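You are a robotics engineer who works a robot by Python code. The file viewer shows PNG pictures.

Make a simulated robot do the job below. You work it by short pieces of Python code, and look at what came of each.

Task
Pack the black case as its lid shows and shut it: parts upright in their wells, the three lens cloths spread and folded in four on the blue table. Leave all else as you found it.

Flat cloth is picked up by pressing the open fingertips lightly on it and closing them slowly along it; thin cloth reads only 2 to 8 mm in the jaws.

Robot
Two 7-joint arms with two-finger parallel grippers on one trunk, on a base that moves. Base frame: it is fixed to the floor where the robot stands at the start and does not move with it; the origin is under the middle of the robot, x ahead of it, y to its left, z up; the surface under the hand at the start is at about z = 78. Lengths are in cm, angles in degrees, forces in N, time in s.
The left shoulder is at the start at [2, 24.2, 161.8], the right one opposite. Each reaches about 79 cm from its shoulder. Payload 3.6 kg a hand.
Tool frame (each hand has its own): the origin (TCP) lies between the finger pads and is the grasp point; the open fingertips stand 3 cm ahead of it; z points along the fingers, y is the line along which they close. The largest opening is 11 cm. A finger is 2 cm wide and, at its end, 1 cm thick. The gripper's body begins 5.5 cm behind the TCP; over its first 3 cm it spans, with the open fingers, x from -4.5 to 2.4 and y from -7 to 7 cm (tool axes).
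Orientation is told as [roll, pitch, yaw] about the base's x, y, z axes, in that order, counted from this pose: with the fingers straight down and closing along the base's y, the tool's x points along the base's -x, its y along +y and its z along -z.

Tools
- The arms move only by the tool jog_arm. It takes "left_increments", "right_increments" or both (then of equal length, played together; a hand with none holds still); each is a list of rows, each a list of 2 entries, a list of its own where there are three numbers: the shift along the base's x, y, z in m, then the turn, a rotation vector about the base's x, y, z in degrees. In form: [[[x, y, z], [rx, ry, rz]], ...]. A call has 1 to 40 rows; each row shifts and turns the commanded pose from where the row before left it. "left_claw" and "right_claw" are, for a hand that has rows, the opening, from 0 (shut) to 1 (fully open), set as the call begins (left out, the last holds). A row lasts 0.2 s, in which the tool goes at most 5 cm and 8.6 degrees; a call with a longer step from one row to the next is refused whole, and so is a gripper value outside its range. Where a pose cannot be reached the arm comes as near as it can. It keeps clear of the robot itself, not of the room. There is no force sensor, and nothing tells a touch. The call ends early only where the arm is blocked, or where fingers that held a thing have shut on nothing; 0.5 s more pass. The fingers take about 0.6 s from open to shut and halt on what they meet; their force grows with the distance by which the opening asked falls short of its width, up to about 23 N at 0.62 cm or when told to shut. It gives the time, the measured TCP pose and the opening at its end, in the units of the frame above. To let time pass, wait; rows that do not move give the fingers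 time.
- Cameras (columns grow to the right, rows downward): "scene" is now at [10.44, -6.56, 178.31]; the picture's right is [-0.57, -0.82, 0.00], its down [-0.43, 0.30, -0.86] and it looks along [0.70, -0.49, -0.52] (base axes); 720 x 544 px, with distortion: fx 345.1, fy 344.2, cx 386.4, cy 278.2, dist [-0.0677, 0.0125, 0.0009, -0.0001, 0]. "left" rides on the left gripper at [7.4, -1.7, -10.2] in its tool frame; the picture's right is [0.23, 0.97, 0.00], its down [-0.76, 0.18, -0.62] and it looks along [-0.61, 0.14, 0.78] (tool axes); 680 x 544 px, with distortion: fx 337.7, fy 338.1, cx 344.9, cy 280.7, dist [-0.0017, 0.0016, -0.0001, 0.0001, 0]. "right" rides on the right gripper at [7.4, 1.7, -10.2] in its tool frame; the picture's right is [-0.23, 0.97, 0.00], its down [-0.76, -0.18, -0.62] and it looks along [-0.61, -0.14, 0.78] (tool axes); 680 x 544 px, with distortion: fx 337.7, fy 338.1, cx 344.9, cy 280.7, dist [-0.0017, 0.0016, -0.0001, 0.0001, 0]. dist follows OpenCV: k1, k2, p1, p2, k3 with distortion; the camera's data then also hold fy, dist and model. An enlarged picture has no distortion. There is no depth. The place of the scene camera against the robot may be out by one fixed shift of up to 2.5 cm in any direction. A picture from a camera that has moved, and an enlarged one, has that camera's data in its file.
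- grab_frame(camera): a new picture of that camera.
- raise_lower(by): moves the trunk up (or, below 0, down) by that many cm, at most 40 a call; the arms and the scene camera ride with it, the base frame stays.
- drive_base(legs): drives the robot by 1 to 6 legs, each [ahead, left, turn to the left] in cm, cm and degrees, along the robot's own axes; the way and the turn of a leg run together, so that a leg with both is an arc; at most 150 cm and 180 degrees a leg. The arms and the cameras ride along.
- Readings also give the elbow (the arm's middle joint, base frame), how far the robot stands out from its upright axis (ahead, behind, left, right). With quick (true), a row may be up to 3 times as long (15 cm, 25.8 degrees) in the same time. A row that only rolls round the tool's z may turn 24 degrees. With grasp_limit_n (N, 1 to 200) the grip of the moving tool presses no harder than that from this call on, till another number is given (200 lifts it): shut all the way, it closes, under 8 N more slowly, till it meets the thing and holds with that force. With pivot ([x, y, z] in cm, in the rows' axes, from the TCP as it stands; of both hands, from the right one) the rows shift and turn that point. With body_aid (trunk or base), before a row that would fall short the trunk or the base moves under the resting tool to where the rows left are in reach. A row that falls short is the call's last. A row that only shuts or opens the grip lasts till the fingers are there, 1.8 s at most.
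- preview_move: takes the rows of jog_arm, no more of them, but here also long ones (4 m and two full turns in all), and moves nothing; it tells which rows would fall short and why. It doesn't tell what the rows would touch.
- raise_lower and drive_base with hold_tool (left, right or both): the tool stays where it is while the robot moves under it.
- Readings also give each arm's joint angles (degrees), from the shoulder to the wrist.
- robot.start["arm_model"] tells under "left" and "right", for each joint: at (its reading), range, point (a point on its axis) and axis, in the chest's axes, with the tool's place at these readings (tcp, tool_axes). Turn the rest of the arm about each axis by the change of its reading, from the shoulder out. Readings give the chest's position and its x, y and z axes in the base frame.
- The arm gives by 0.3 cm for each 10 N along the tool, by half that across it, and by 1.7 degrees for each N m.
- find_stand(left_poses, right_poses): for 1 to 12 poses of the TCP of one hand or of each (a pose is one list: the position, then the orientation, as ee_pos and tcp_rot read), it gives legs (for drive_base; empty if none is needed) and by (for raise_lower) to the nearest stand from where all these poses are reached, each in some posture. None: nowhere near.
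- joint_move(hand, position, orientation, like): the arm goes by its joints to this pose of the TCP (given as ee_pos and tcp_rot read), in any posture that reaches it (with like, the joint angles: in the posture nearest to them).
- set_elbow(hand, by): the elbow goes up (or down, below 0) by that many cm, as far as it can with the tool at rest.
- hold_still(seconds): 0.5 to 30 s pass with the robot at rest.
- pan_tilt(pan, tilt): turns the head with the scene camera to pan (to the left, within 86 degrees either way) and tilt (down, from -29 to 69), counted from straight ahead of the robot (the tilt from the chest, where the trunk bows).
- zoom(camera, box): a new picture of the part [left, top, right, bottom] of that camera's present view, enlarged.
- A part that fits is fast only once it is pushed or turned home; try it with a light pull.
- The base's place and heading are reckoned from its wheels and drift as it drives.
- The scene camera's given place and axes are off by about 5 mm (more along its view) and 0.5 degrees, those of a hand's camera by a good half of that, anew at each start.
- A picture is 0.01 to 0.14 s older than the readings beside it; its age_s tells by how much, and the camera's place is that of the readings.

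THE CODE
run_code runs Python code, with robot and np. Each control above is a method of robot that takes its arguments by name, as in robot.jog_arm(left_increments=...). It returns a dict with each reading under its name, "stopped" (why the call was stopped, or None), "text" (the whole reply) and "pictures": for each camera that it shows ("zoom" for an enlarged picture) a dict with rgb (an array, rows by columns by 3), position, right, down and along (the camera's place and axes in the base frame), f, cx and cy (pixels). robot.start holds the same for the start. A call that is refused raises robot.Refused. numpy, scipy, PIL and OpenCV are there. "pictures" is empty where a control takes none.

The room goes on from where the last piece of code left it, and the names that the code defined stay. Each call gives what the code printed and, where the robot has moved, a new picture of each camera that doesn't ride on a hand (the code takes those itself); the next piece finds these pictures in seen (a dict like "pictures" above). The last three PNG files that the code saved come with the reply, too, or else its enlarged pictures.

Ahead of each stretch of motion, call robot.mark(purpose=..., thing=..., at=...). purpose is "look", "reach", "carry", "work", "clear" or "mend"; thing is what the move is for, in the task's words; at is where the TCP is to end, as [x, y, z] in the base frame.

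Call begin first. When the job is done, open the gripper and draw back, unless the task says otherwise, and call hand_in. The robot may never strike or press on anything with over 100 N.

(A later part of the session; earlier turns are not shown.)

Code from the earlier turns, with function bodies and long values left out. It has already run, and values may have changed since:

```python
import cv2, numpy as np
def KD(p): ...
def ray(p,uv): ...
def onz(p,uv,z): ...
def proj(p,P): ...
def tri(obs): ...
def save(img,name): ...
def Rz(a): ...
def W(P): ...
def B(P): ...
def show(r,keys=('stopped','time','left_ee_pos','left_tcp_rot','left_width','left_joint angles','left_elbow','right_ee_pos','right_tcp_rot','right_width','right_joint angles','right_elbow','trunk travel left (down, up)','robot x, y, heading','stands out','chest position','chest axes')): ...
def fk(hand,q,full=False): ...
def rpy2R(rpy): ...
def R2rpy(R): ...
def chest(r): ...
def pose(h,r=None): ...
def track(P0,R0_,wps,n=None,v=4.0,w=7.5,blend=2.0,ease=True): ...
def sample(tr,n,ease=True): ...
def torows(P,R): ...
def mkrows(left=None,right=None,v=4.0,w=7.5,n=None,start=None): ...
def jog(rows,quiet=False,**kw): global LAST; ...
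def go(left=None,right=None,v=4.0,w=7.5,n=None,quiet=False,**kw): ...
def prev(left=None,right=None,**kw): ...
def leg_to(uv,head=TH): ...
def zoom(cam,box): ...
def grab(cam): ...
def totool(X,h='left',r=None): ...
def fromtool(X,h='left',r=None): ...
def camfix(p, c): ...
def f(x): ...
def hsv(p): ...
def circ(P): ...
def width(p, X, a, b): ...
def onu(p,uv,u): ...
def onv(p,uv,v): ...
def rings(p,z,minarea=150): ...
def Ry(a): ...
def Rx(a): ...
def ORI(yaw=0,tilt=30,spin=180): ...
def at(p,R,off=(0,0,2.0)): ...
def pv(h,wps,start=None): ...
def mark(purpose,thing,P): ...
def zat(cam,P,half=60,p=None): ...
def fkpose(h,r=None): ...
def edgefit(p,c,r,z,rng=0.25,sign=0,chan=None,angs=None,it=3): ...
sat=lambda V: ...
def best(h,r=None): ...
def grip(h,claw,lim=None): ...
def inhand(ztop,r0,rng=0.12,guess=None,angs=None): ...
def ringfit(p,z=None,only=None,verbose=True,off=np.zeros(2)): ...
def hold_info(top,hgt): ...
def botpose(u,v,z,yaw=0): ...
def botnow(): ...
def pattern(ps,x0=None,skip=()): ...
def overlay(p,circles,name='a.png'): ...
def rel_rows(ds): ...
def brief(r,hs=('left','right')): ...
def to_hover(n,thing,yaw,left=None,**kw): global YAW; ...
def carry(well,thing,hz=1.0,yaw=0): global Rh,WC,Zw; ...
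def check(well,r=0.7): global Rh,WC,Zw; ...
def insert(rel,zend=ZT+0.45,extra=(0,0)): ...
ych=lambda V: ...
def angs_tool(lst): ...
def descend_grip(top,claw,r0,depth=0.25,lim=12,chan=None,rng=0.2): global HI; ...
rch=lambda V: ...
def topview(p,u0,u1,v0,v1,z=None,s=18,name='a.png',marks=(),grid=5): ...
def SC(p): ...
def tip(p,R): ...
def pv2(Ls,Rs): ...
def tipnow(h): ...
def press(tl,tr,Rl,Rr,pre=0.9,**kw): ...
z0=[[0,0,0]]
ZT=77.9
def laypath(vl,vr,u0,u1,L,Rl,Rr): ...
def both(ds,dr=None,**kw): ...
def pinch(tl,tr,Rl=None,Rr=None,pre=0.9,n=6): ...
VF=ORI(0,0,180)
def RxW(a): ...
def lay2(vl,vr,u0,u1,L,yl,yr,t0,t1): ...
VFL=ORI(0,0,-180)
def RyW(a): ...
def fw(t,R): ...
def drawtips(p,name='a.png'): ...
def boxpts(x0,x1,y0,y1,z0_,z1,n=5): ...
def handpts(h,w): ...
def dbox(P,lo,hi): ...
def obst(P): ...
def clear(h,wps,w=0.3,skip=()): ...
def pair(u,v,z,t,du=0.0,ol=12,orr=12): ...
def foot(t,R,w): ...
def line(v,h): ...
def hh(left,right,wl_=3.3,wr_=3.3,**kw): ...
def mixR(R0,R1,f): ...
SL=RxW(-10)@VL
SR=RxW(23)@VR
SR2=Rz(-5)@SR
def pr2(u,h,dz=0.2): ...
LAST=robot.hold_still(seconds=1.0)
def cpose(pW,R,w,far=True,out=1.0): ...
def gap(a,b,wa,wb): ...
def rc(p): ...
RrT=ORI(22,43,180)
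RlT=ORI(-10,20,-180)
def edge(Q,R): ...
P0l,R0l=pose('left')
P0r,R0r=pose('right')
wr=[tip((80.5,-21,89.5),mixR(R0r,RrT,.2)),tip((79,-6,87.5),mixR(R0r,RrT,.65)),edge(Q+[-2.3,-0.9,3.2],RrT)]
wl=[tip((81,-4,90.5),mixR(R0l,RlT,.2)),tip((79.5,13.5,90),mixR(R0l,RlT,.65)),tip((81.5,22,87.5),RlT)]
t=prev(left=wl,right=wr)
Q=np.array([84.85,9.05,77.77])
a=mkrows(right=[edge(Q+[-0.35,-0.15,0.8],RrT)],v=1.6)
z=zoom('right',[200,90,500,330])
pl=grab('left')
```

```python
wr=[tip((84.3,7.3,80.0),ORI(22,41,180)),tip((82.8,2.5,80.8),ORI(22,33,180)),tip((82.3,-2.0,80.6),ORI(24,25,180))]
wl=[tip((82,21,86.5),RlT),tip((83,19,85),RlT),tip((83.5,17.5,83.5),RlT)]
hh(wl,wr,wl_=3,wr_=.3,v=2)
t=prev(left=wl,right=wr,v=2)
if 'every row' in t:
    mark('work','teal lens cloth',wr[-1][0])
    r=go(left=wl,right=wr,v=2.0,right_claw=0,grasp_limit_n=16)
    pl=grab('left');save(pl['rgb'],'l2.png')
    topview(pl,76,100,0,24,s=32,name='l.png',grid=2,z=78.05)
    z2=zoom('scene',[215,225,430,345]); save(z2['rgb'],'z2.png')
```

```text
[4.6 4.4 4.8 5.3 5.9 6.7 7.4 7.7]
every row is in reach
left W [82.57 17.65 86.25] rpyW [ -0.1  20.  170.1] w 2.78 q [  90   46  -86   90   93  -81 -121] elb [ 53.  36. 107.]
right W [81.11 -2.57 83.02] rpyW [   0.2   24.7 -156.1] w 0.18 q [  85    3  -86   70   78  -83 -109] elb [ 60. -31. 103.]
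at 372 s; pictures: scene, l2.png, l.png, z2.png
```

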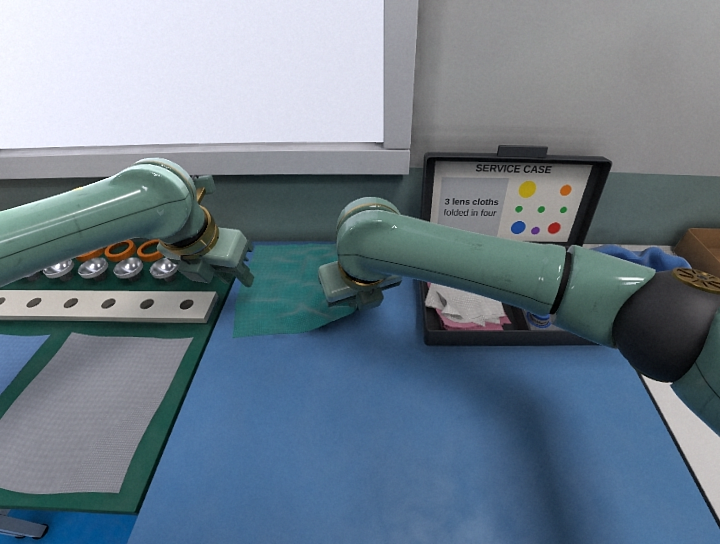

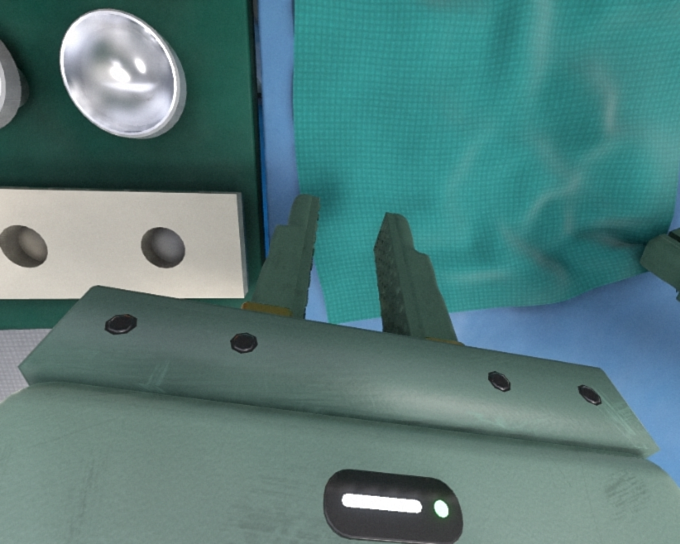

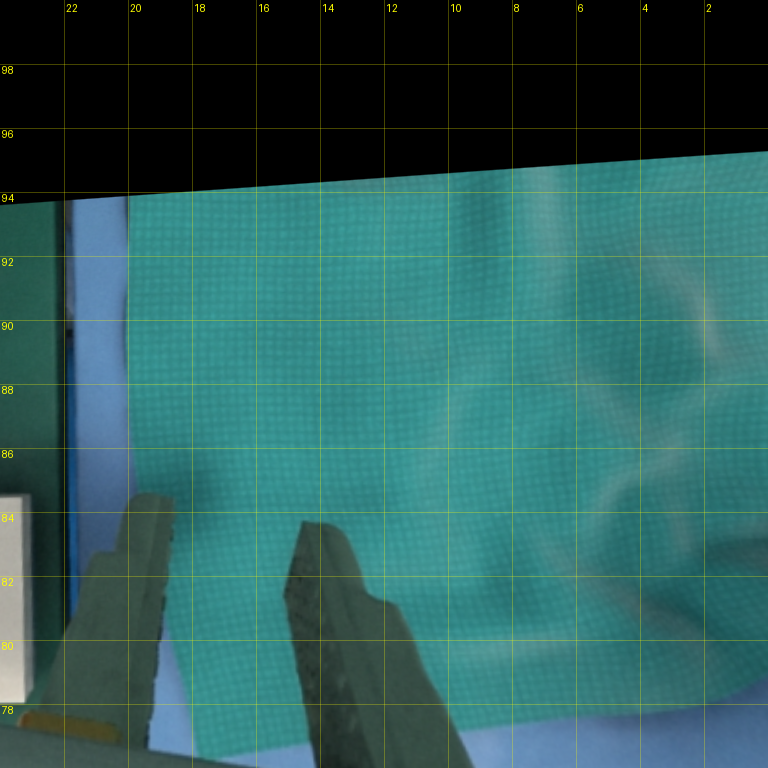

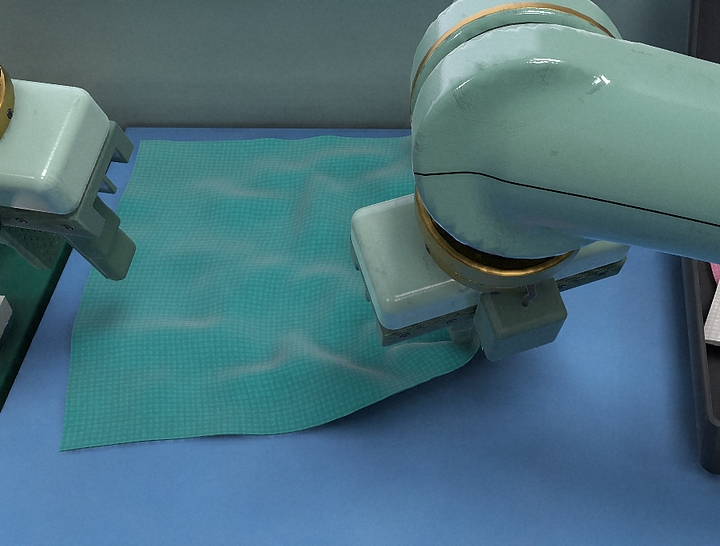

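```python
pr=grab('right');save(pr['rgb'],'r.png')
zs=SC(z2)
for q in [(60,450),(72,330),(280,433),(140,141)]: print(q,np.round(W(onz(zs,q,78.0)),2))
for q in [(329,322),(305,262),(383,318)]: print(q,np.round(W(onz(pl,q,78.0)),2))
z=zoom('left',[270,230,450,374]); save(z['rgb'],'l.png')
```

```text
(60, 450) [76.06 17.97 78.  ]
(72, 330) [83.84 19.88 78.  ]
(280, 433) [77.22  7.3  78.  ]
(140, 141) [99.75 20.63 78.  ]
(329, 322) [76.35 17.77 78.  ]
(305, 262) [80.47 19.38 78.  ]
(383, 318) [76.67 14.14 78.  ]
at 372 s; pictures: r.png, l.png
```

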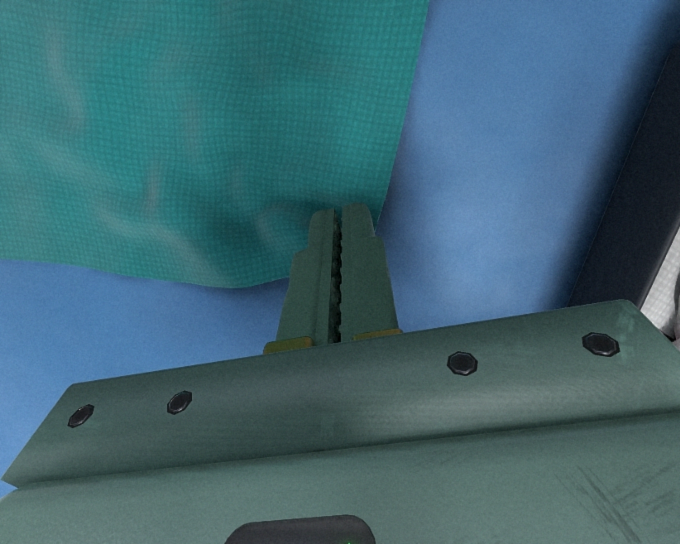

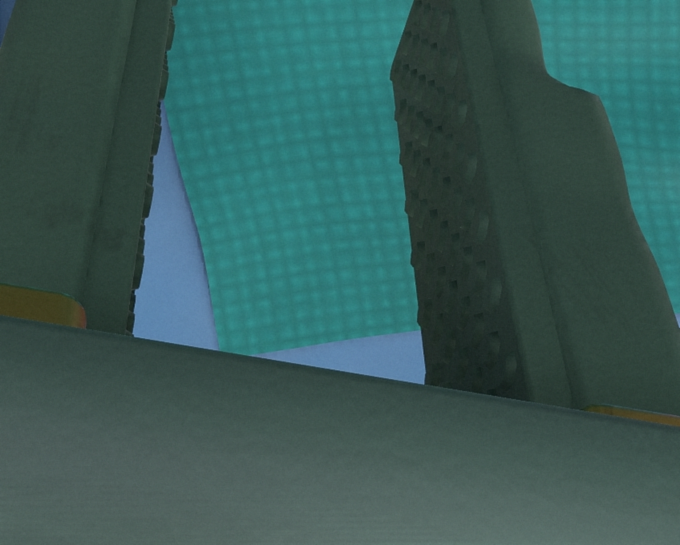

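```python
RlT=ORI(4,0,-180)
tl=np.array([78.1,15.8,77.72])
wl=[tip((79.5,16.2,80.5),ORI(0,6,-180)),tip(tl+[0,0,0.9],RlT)]
wr=[tip((81,-1.5,80.1),ORI(26,20,180)),tip((80,-1.1,79.7),ORI(28,15,180))]
a=mkrows(wl,wr,v=2.0)
a['left_increments']+=rel_rows([[0,0,-0.54],[0,0,-0.36]]);a['right_increments']+=rel_rows(z0*2)
mark('reach','teal lens cloth',tip(tl,RlT)[0])
r=jog(a,quiet=True);print(tipnow('left'),tipnow('right'),r['stopped'])
r=jog({'left_increments':rel_rows(z0*7)},left_claw=0,grasp_limit_n=7.5)
print(LAST['right_width'])
z=zoom('left',[200,90,500,330]); save(z['rgb'],'l.png')
z2=zoom('scene',[200,225,430,365]); save(z2['rgb'],'z2.png')
```

```text
[78.05 15.82 77.95] [80.   -1.07 79.77] None
left W [78.06 15.78 80.93] rpyW [   0.2    0.2 -175.8] w 0.18 q [  90   39  -93   82  110  -93 -104] elb [ 56.  33. 106.]
0.18
at 378 s; pictures: scene, l.png, z2.png
```

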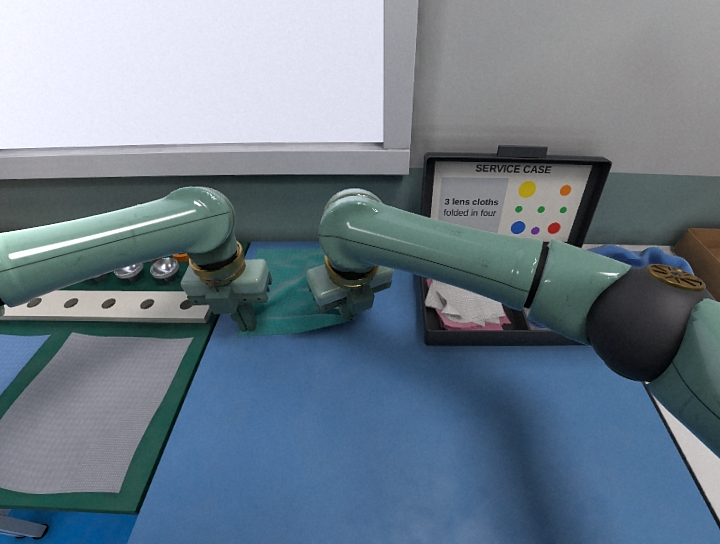

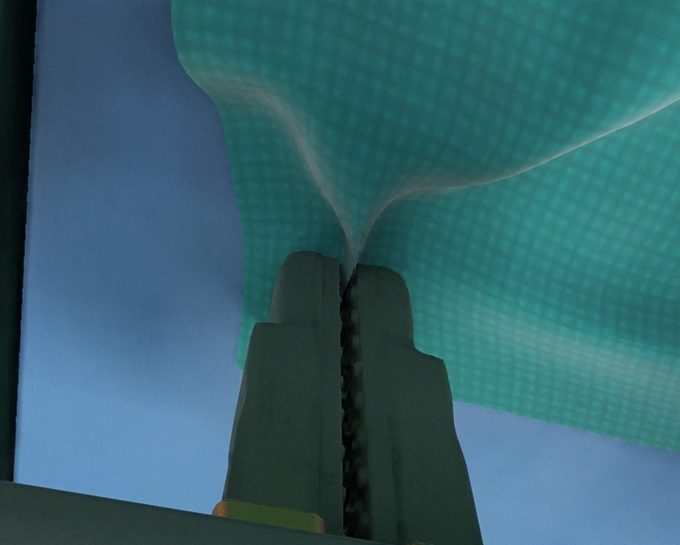

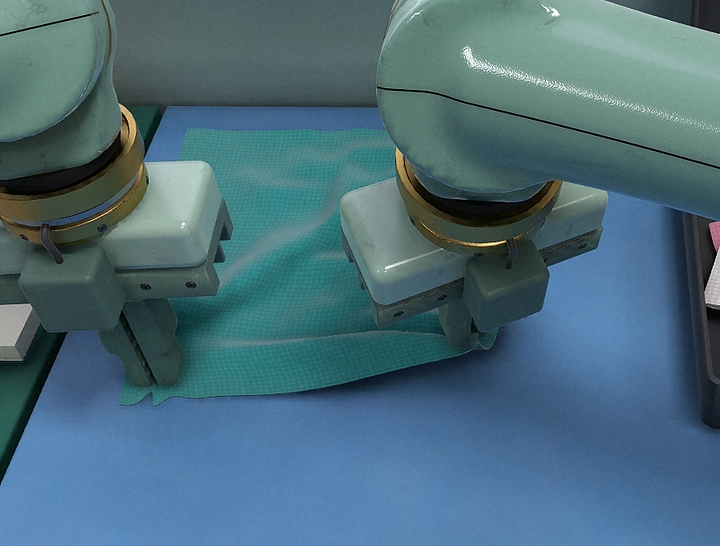

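```python
wl=[tip((77,15.6,79.6),ORI(3,0,-180)),tip((70,14.2,81),ORI(0,0,-180)),tip((60,13.3,80),ORI(-3,0,-180)),tip((55.5,13.2,78.8),ORI(-3,0,-180)),tip((54.5,13.2,78.1),ORI(-3,0,-180))]
wr=[tip((78.5,-1.6,80.2),ORI(28,16,180)),tip((70.8,-3.2,81.2),ORI(28,19,180)),tip((60.6,-4.15,80.4),ORI(28,22,180)),tip((56.1,-4.25,79.2),ORI(28,22,180)),tip((55.1,-4.25,78.5),ORI(28,22,180))]
hh(wl,wr,wl_=.3,wr_=.3,v=2.4)
t=prev(left=wl,right=wr,v=2.4)
if 'every row' in t:
    mark('work','teal lens cloth',wl[-1][0])
    r=go(left=wl,right=wr,v=2.4,left_claw=0,right_claw=0,grasp_limit_n=16)
    print(tipnow('left'),tipnow('right'))
    p=grab('scene')
    topview(SC(p),44,88,-16,24,s=18,name='a.png')
    pl=grab('left'); save(pl['rgb'],'l.png')
    pr=grab('right'); save(pr['rgb'],'r.png')
```

```text
[3.8 4.1 4.2 4.3 4.5 4.5 4.6 4.7 4.8 4.9 4.9 4.9 4.9]
every row is in reach
left W [54.41 13.17 81.03] rpyW [  0.4  -0.1 176.9] w 0.18 q [  87   59 -102  138   95  -95  -72] elb [ 48.  41. 106.]
right W [54.03 -4.69 81.28] rpyW [   0.    22.  -151.9] w 0.18 q [  84    8 -104  125   78 -107  -53] elb [ 60. -34. 102.]
[54.37 13.17 78.03] [55.   -4.16 78.53]
at 381 s; pictures: scene, a.png, l.png, r.png
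```

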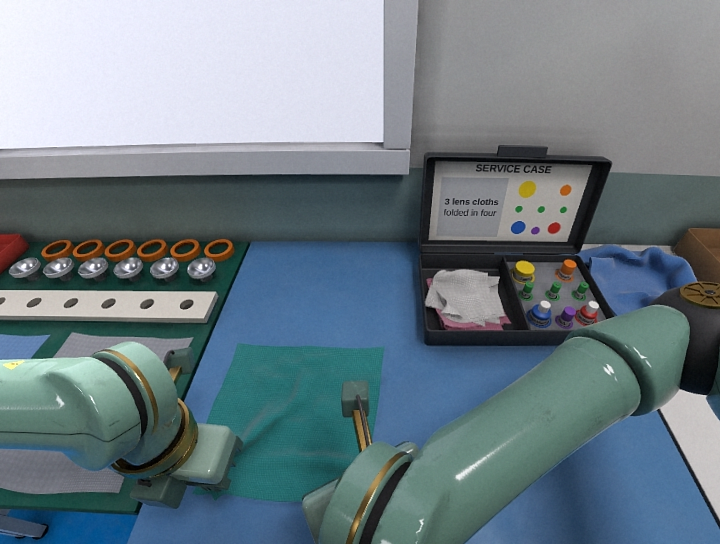

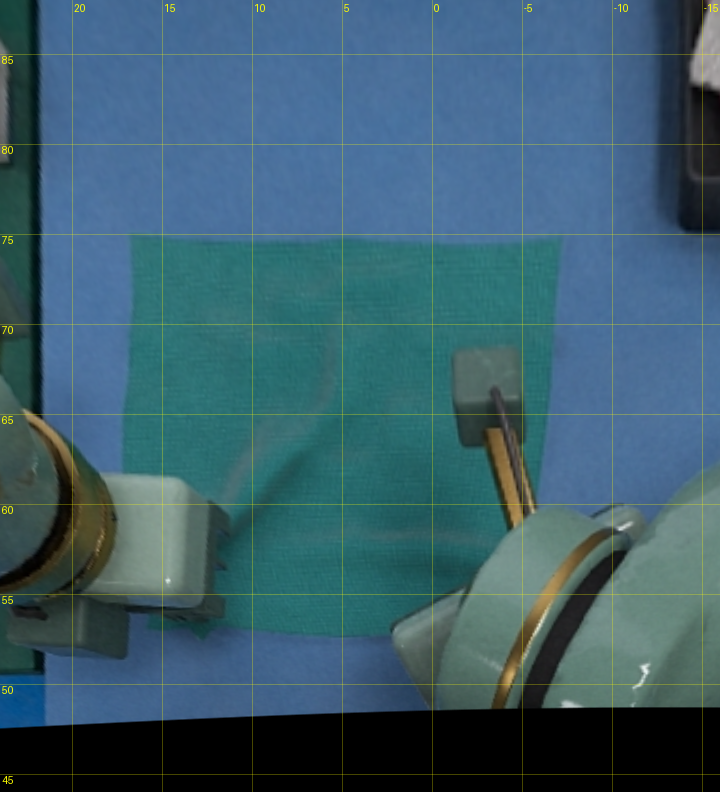

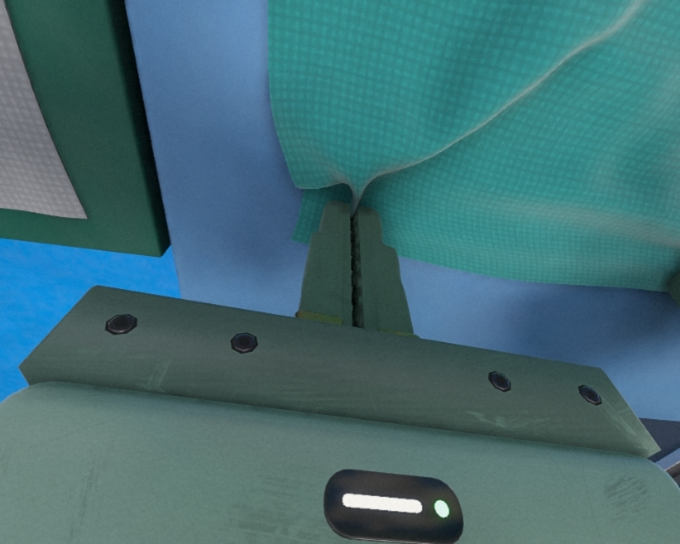

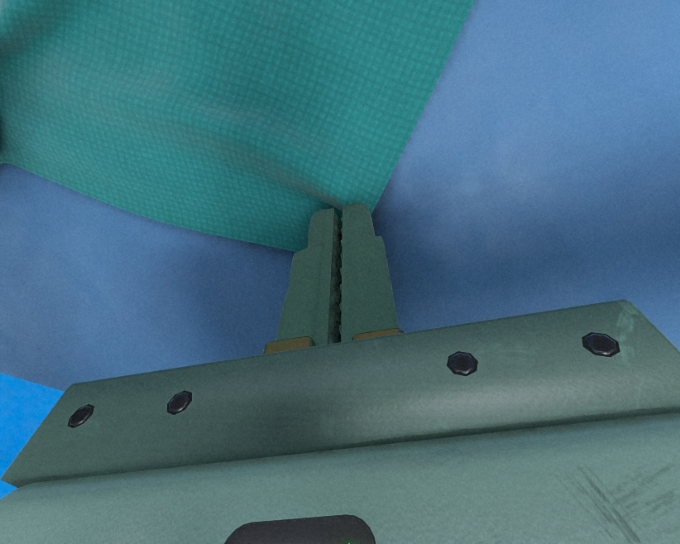

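```python
mark('clear','teal lens cloth',B((53.7,14.7,85)))
both([[0,0,-0.26]],[[0,0,-0.26]],quiet=True)
both([[0,0.1,0],[-0.3,0.5,0],[-0.3,0.5,0],[-0.2,0.3,0],[0,0,0],[0,0,0.6],[0,0,1.6],[0,0,1.6]],[[0,-0.1,0],[-0.25,-0.45,0],[-0.25,-0.45,0],[-0.15,-0.25,0],[0,0,0],[0,0,0.6],[0,0,1.6],[0,0,1.6]],left_claw=0.27,right_claw=0.27)
p=grab('scene')
topview(SC(p),44,88,-16,24,s=18,name='a.png')
pl=grab('left'); topview(pl,44,70,-12,24,s=20,name='l.png',grid=2)
pr=grab('right'); topview(pr,44,70,-12,24,s=20,name='r.png',grid=2)
```

```text
left W [53.65 14.63 84.49] rpyW [  0.   0. 177.] w 2.99 q [  92   64 -101  142  102  -98  -72] elb [ 46.  42. 109.]
right W [53.46 -6.05 84.88] rpyW [   0.2   21.8 -151.9] w 2.99 q [ 136  -15 -130  131   71  -51  -36] elb [ 56. -23. 127.]
at 385 s; pictures: scene, a.png, l.png, r.png
```

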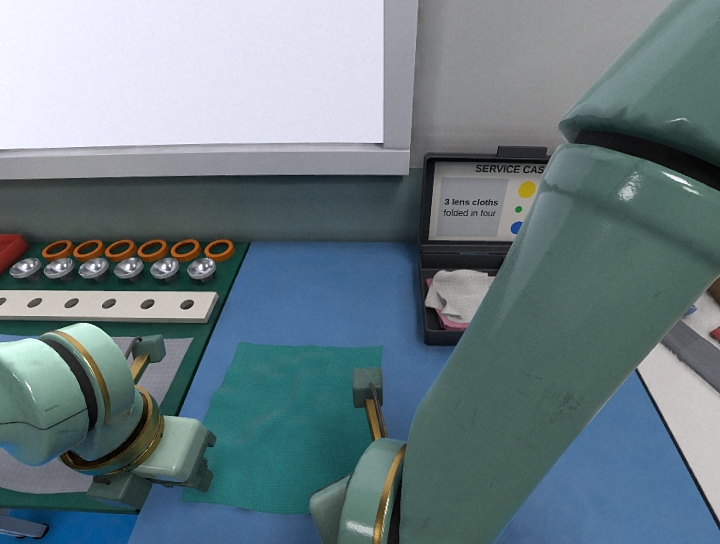

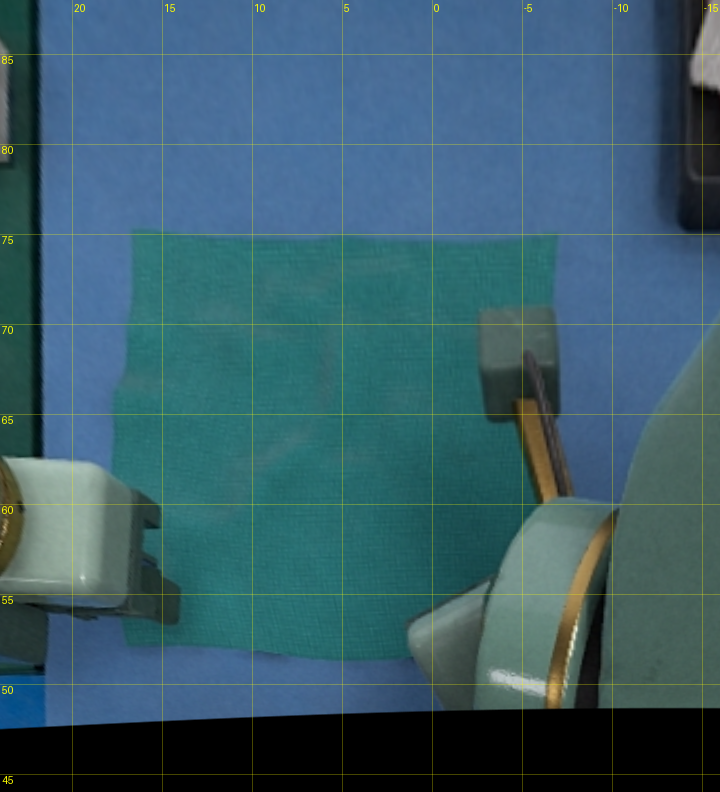

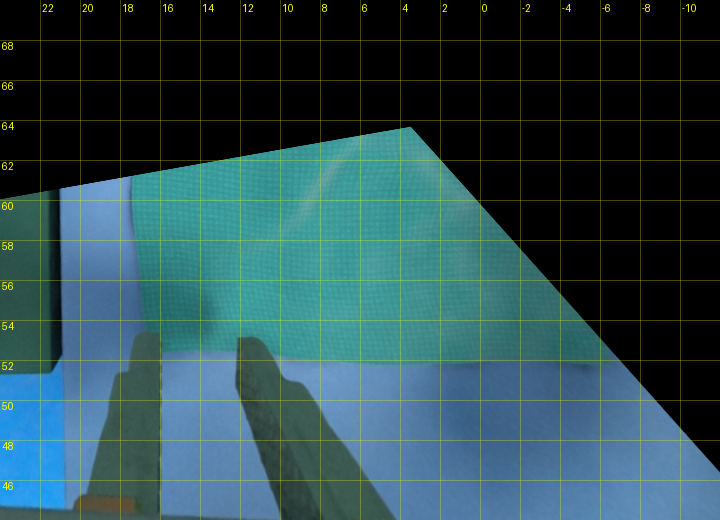

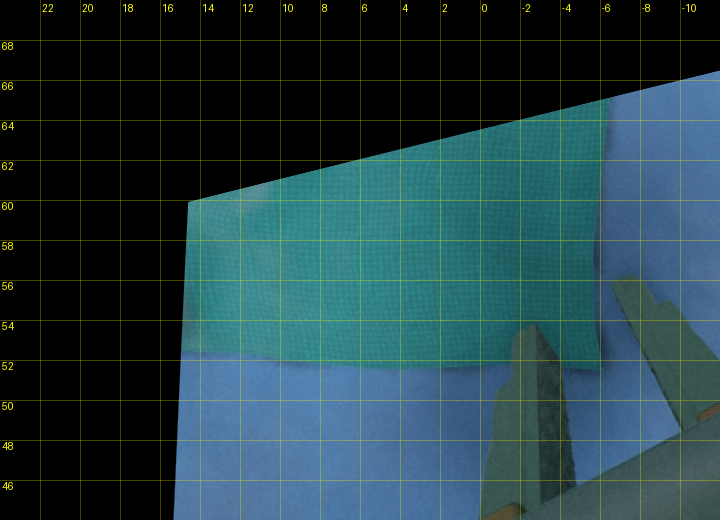

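```python
R0r=pose('right')[1]
wl=[tip((64,13.5,83.5),VFL),tip((71.5,8,83),VFL),tip((73.4,4.3,81.3),VFL)]
wr=[tip((54.2,-5.0,82.2),mixR(R0r,VF,.5)),tip((53.6,-1.5,82),VF),tip((53.2,4.6,81.3),VF)]
hh(wl,wr,wl_=3,wr_=3)
t=prev(left=wl,right=wr)
if 'every row' in t:
    mark('reach','teal lens cloth',tip((73.4,4.3,77.8),VFL)[0])
    r=go(left=wl,right=wr)
    p=grab('scene')
    topview(SC(p),46,82,-12,22,s=22,name='a.png',grid=2)
    pl=grab('left'); topview(pl,46,82,-12,22,s=22,name='l.png',grid=2,z=78.0)
    pr=grab('right'); topview(pr,46,82,-12,22,s=22,name='r.png',grid=2,z=78.0)
```

```text
[7.  6.3 6.9 6.  4.6 3.7 4.6 5.2]
every row is in reach
left W [73.46  4.23 84.27] rpyW [ -0.2   0.1 179.9] w 2.99 q [ 95  30 -95  93 113 -98 -86] elb [ 58.  28. 108.]
right W [53.18  4.63 84.32] rpyW [   0.2    0.1 -179.8] w 2.99 q [ 112  -18 -113   96  119  -75  -50] elb [ 59. -21. 116.]
at 387 s; pictures: scene, a.png, l.png, r.png
```

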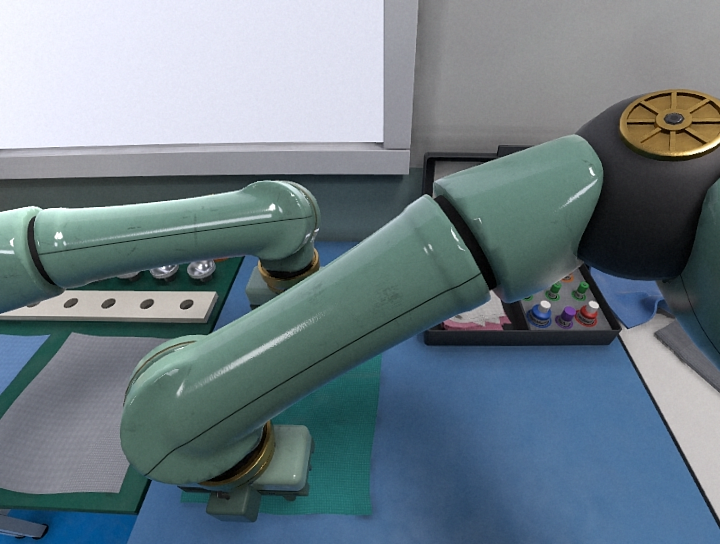

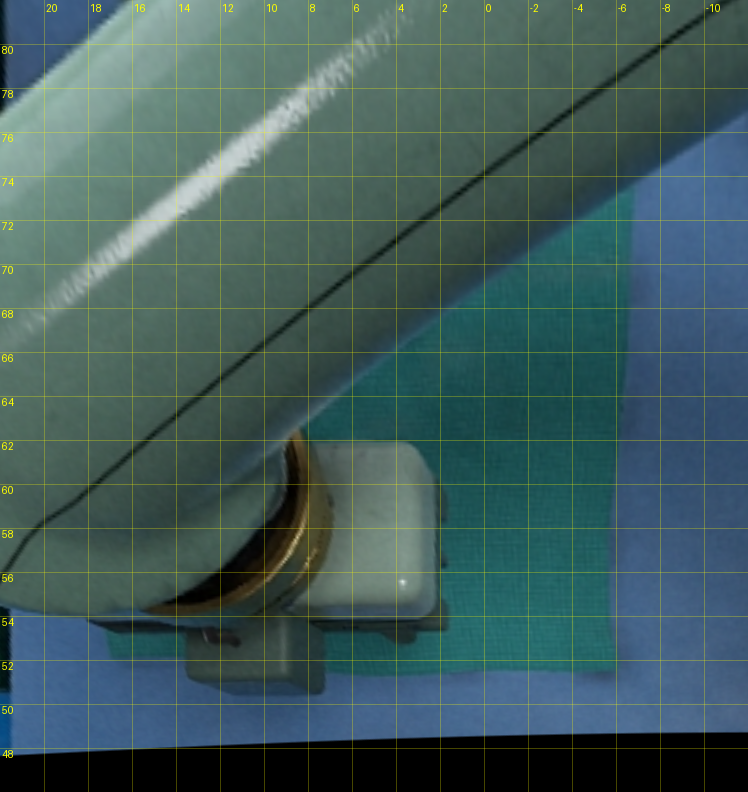

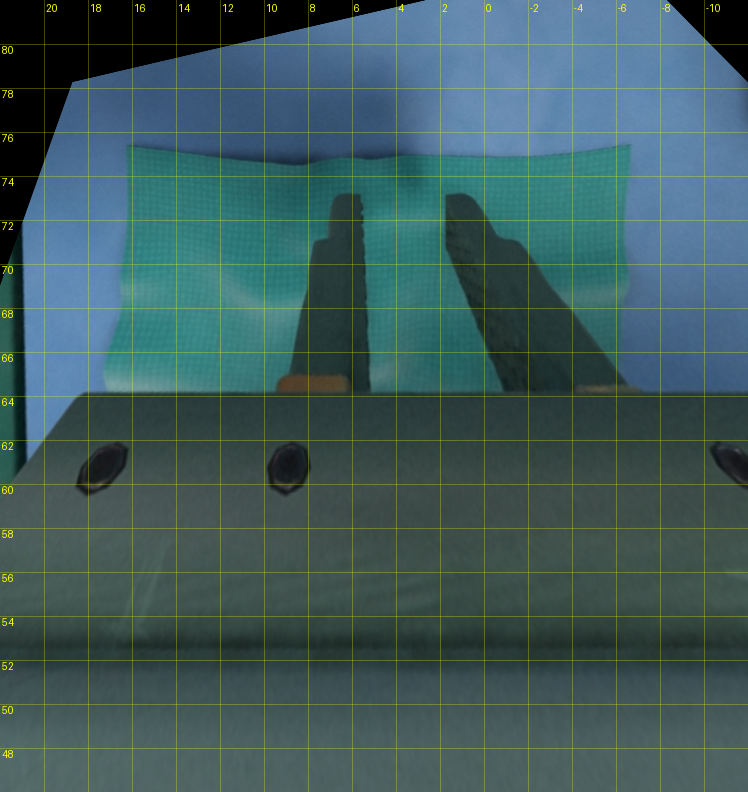

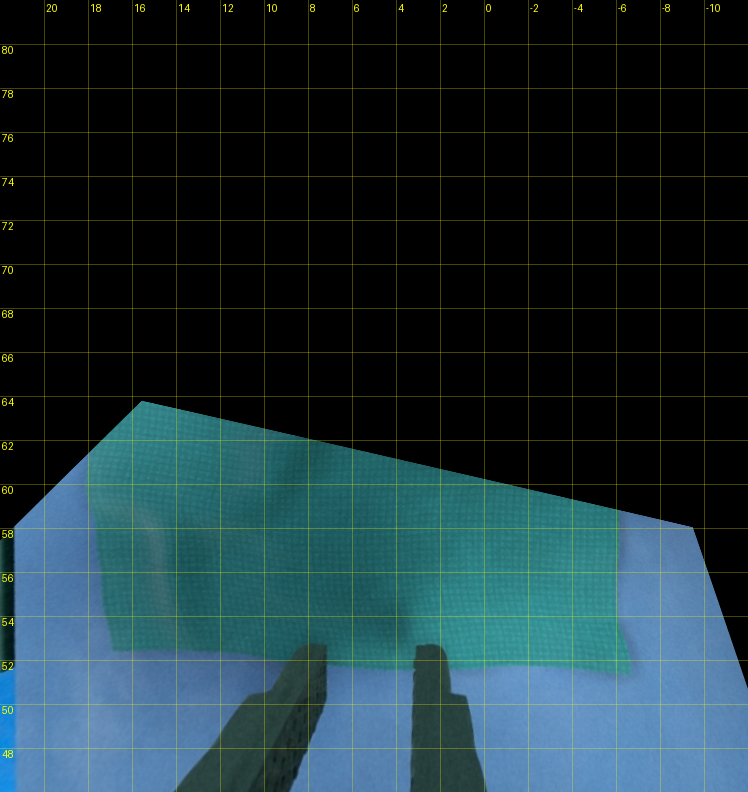

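```python
mark('reach','teal lens cloth',tip((73.45,4.1,77.72),VFL)[0])
pinch(np.array([73.45,4.1,77.72]),np.array([53.1,4.6,77.77]),VFL,VF,pre=0.9,n=7)
z=zoom('left',[230,110,470,302]); save(z['rgb'],'l.png')
z=zoom('right',[230,110,470,302]); save(z['rgb'],'r.png')
```

```text
left tip [73.44  4.21 77.92]
right tip [53.07  4.6  77.99]
left W [73.42  4.12 80.92] rpyW [  -0.1    0.2 -179.8] w 0.21 q [ 90  29 -95  91 108 -95 -87] elb [ 58.  28. 106.]
right W [53.14  4.6  80.99] rpyW [ -0.2  -0.2 179.8] w 0.21 q [ 104  -17 -113   94  112  -78  -48] elb [ 60. -21. 112.]
at 391 s; pictures: scene, l.png, r.png
```

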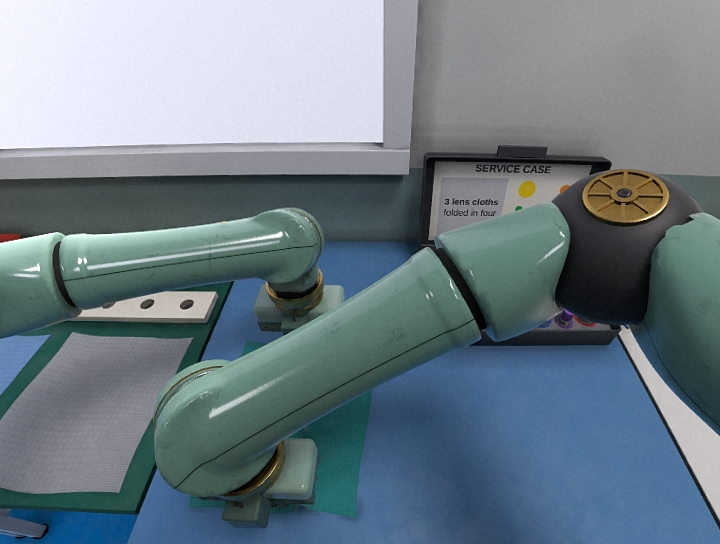

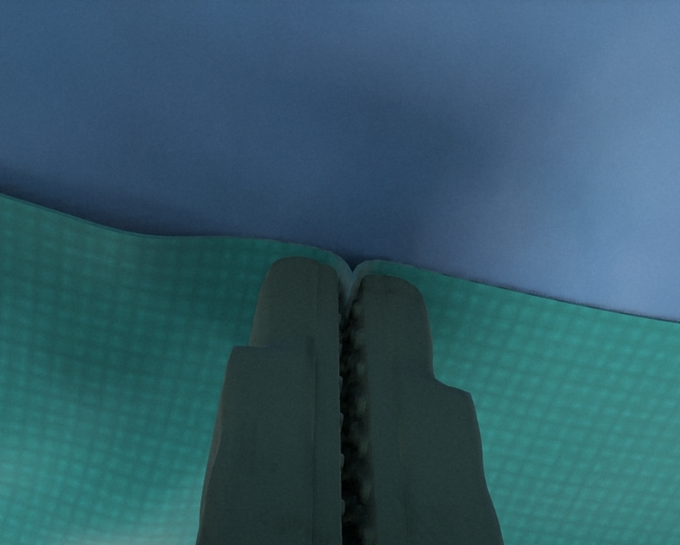

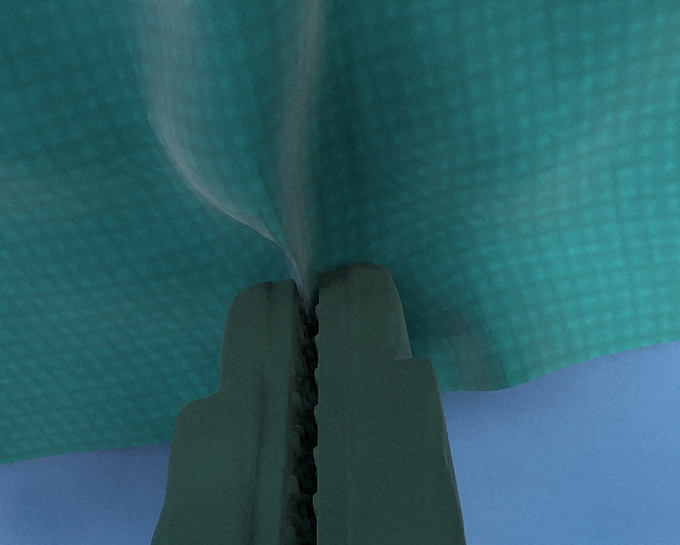

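```python
uL,uR=73.62,52.92
def line(v,h): return tip((uL,v,ZT+h),VFL),tip((uR,v+0.1,ZT+h),VF)
pts=[line(4.2,4),line(3.2,10),line(0,13.2),line(-6,13.4),line(-9,13)]
lay=[line(v,h) for v,h in [(-7.8,11.4),(-4,8.2),(0,4.3),(3.3,1.2),(4.3,0.55)]]
t=pv2([a for a,b in pts+lay],[b for a,b in pts+lay])
if 'every row' in t:
    mark('work','teal lens cloth',pts[-1][0][0])
    r=go(left=[a for a,b in pts],right=[b for a,b in pts],v=2.8,left_claw=0,right_claw=0,grasp_limit_n=16)
    z=zoom('left',[230,60,470,252]); save(z['rgb'],'l.png')
    pr=grab('right'); save(pr['rgb'],'r.png')
```

```text
every row is in reach
left W [73.67 -8.96 93.69] rpyW [  0.2  -0.6 179.9] w 0.21 q [ 106    8  -94   79  129 -106  -76] elb [ 61.  17. 114.]
right W [52.85 -8.94 93.6 ] rpyW [ -0.2   0.  180. ] w 0.21 q [ 121   10 -103  126  124  -85  -44] elb [ 60. -36. 121.]
at 395 s; pictures: scene, l.png, r.png
```

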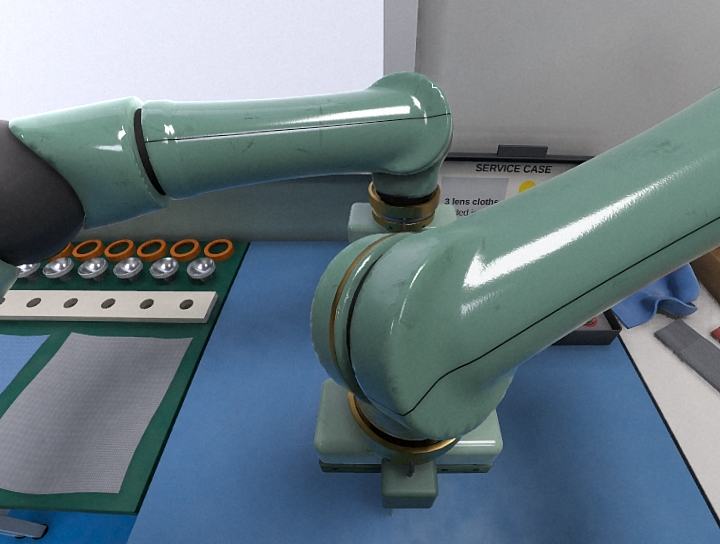

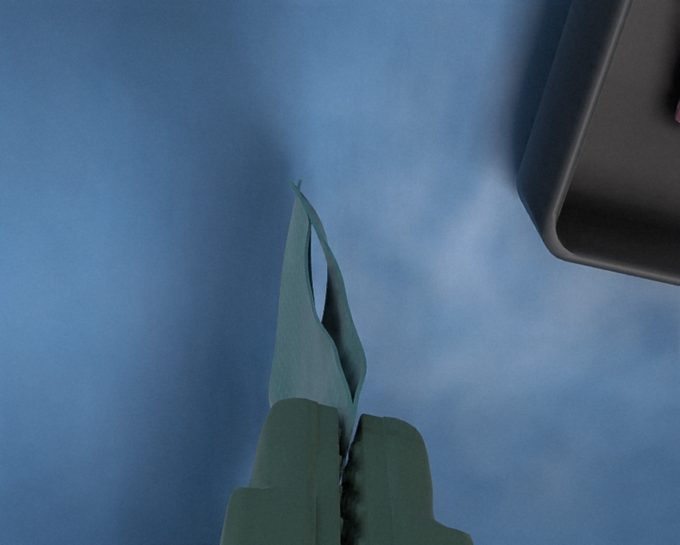

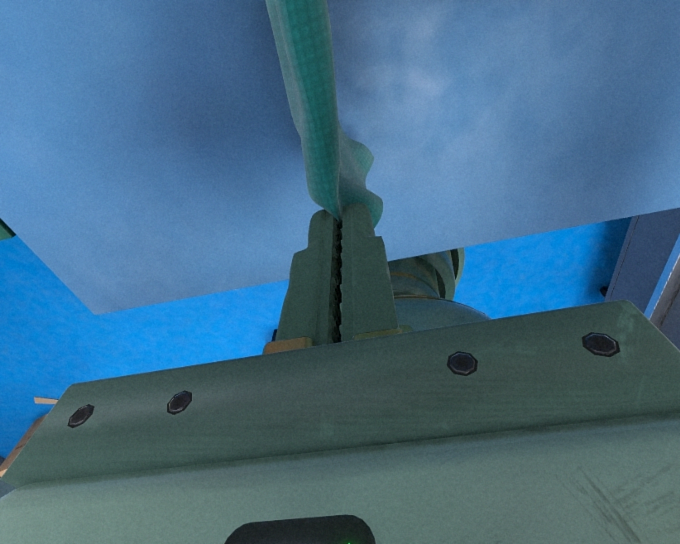

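```python
mark('work','teal lens cloth',lay[-1][0][0])
r=go(left=[a for a,b in lay],right=[b for a,b in lay],v=2.4,quiet=True)
mark('clear','teal lens cloth',B((73.5,8,85)))
both([[0,0.1,0],[0,0.5,0],[0,1.0,0],[0,1.2,0.1],[0,0.8,0.8],[0,0.3,1.6],[0,0,1.2]],left_claw=0.3,right_claw=0.3)
z2=zoom('scene',[240,370,420,540]); save(z2['rgb'],'z2.png')
pl=grab('left'); topview(pl,60,80,-10,10,s=36,name='l.png',grid=2,z=78.1)
pr=grab('right'); topview(pr,46,66,-10,10,s=36,name='r.png',grid=2,z=78.1)
```

```text
left W [73.57  8.2  85.14] rpyW [  0.2   0.2 179.8] w 3.3 q [ 96  36 -96  96 114 -98 -90] elb [ 57.  32. 109.]
right W [52.9   8.36 85.16] rpyW [  0.1   0.  180. ] w 3.3 q [ 104  -21 -105   87  118  -89  -46] elb [ 58. -19. 112.]
at 399 s; pictures: scene, z2.png, l.png, r.png
```

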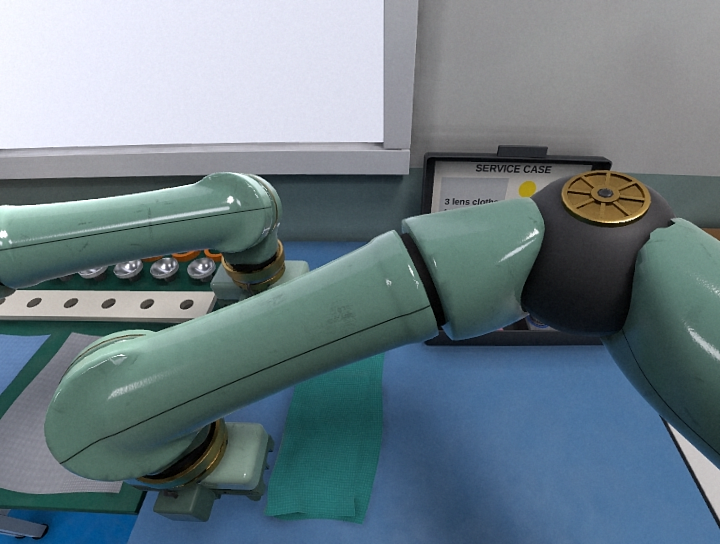

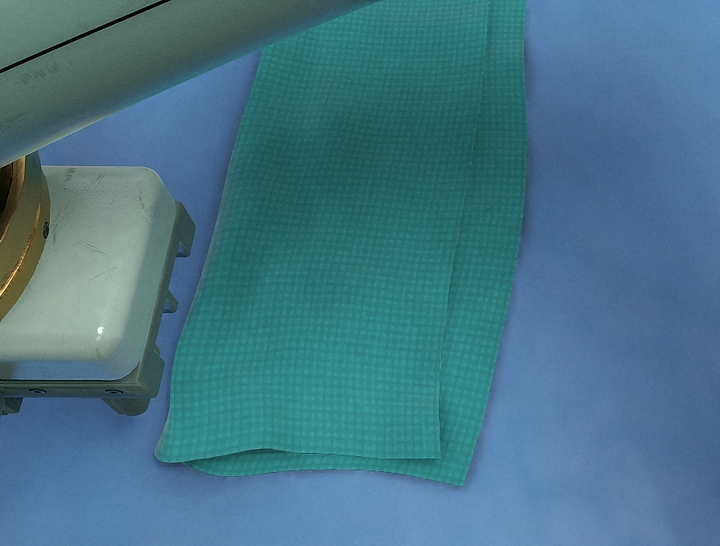

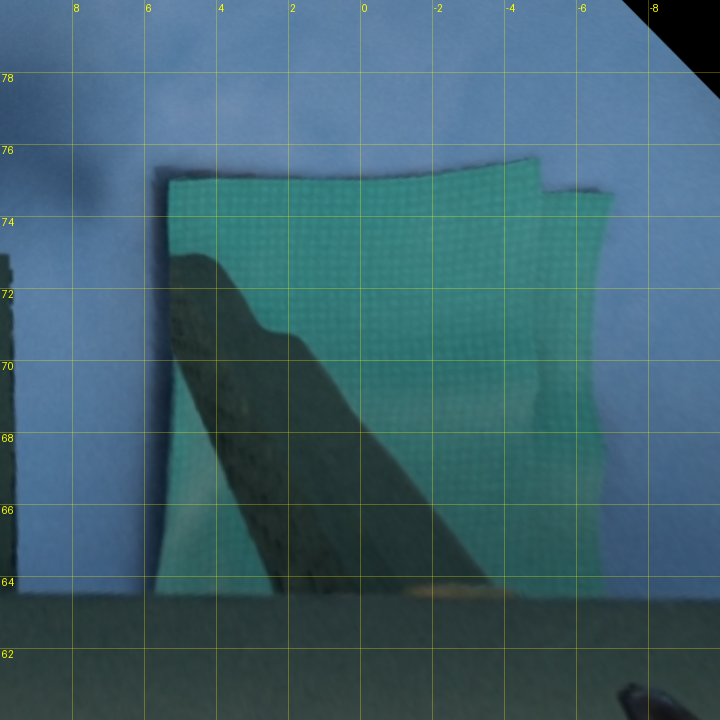

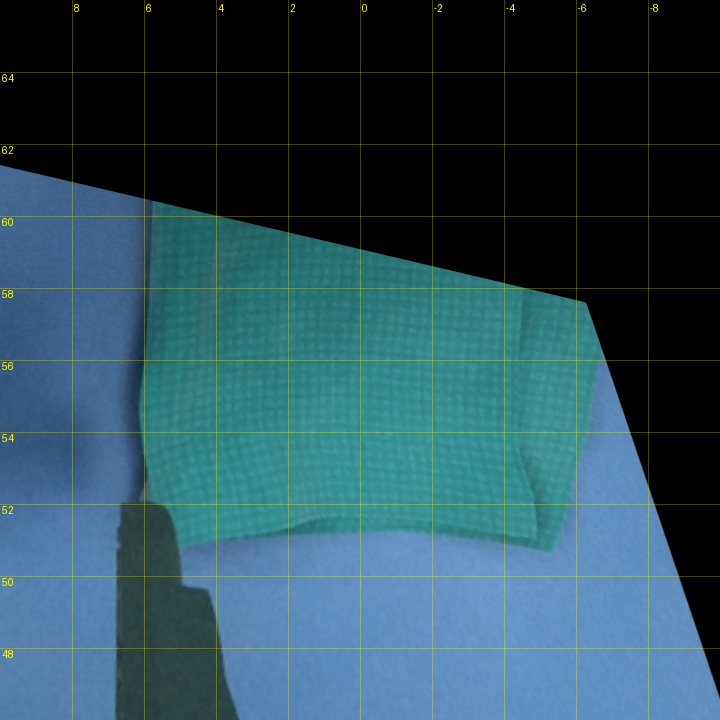

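```python
wl=[tip((72.5,9,83),mixR(VFL,SL,.33)),tip((67.5,7,83),mixR(VFL,SL,.7)),tip((63.1,4.3,81.3),SL)]
wr=[tip((54.5,0,83),mixR(VF,SR,.33)),tip((59,-4.5,83),mixR(VF,SR,.7)),tip((63,-4.8,81.3),SR)]
t=prev(left=wl,right=wr)
if 'every row' in t:
    mark('reach','teal lens cloth',tip((63.1,4.3,77.9),SL)[0])
    r=go(left=wl,right=wr,left_claw=0.3,right_claw=0.35)
    p=grab('scene')
    topview(SC(p),46,82,-16,18,s=22,name='a.png',grid=2)
    pl=grab('left'); topview(pl,54,72,-9,9,s=42,name='l.png',grid=1)
    pr=grab('right'); topview(pr,54,72,-9,9,s=42,name='r.png',grid=1)
```

```text
every row is in reach
left W [63.13  4.78 84.25] rpyW [ -0.1 -10.  -89.9] w 3.3 q [ 102   43 -107  121  105  -78   10] elb [ 55.  35. 111.]
right W [63.06 -6.   84.07] rpyW [  0.1 -23.   90. ] w 3.9 q [ 102   20 -109  110   98  -58   17] elb [ 61. -41. 111.]
at 402 s; pictures: scene, a.png, l.png, r.png
```

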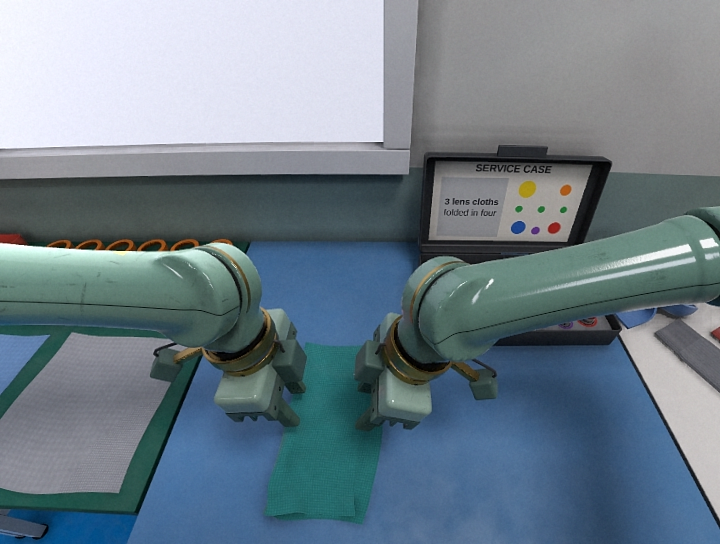

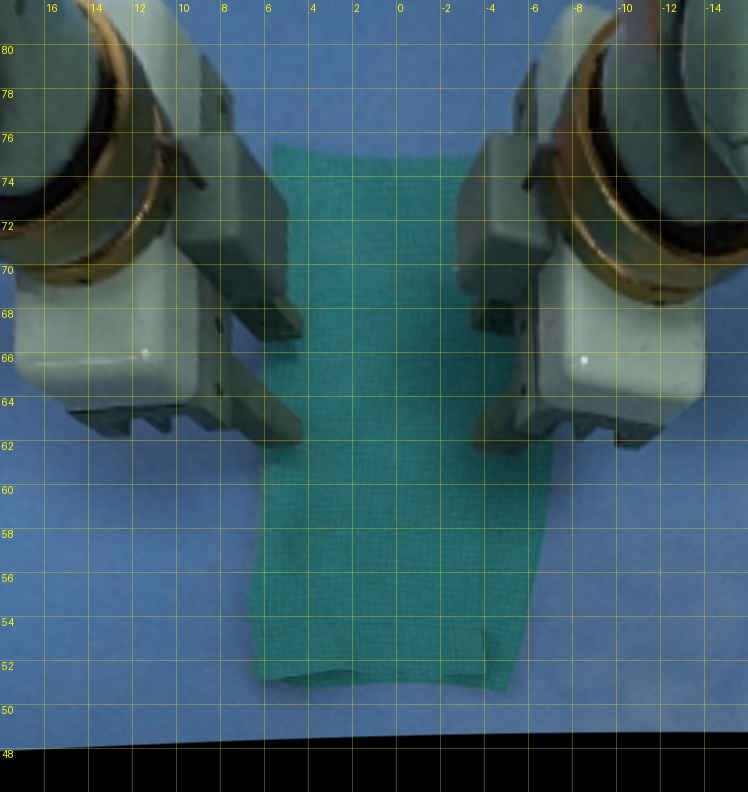

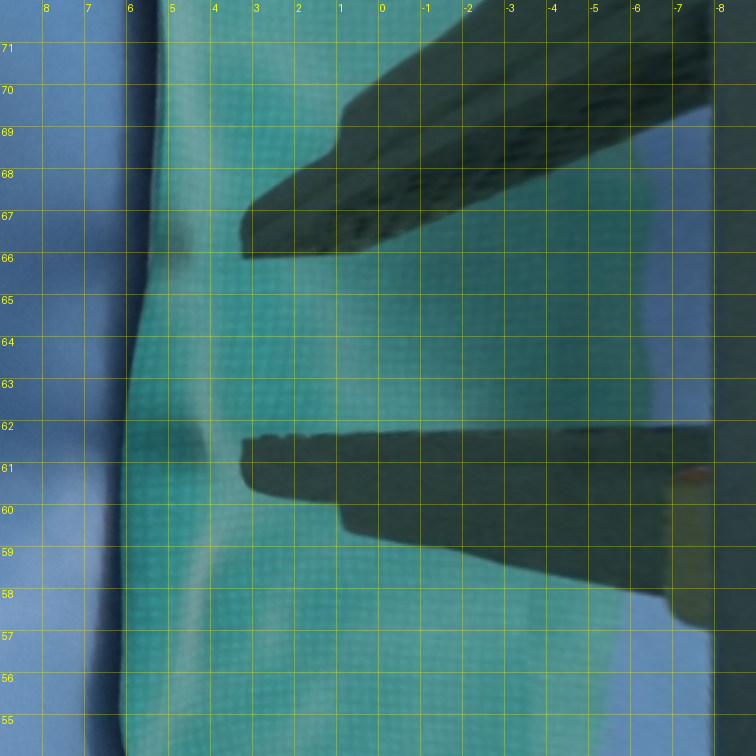

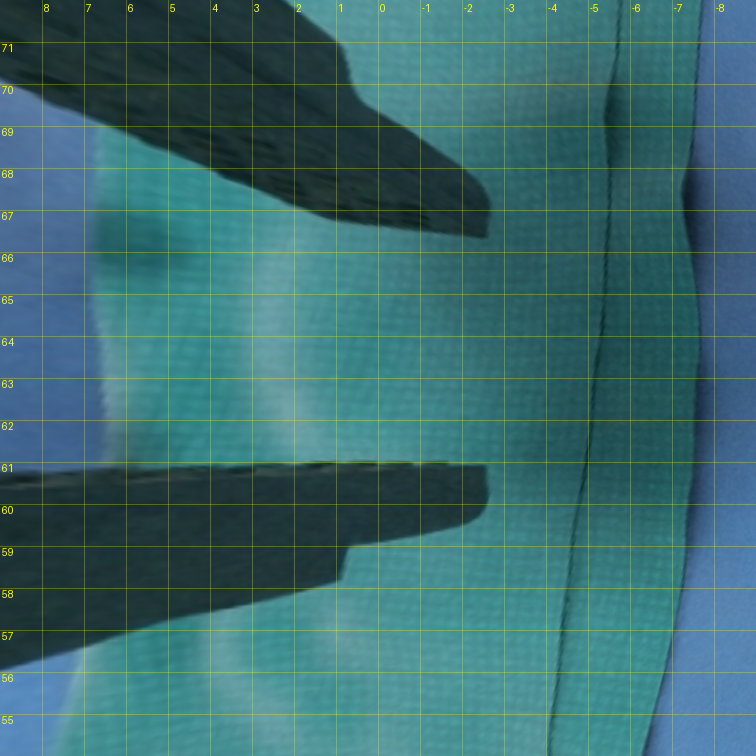

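```python
tl=np.array([63.1,4.4,77.93]);tr=np.array([63.0,-4.8,78.17])
mark('reach','teal lens cloth',tip(tl,SL)[0])
press(tl,tr,SL,SR2,pre=1.0,quiet=True)
z=zoom('right',[230,110,470,302]); save(z['rgb'],'r.png')
z=zoom('left',[230,110,470,302]); save(z['rgb'],'l.png')
```

```text
left tip [63.05  4.39 78.13]
right tip [62.87 -4.76 78.33]
at 404 s; pictures: scene, r.png, l.png
```

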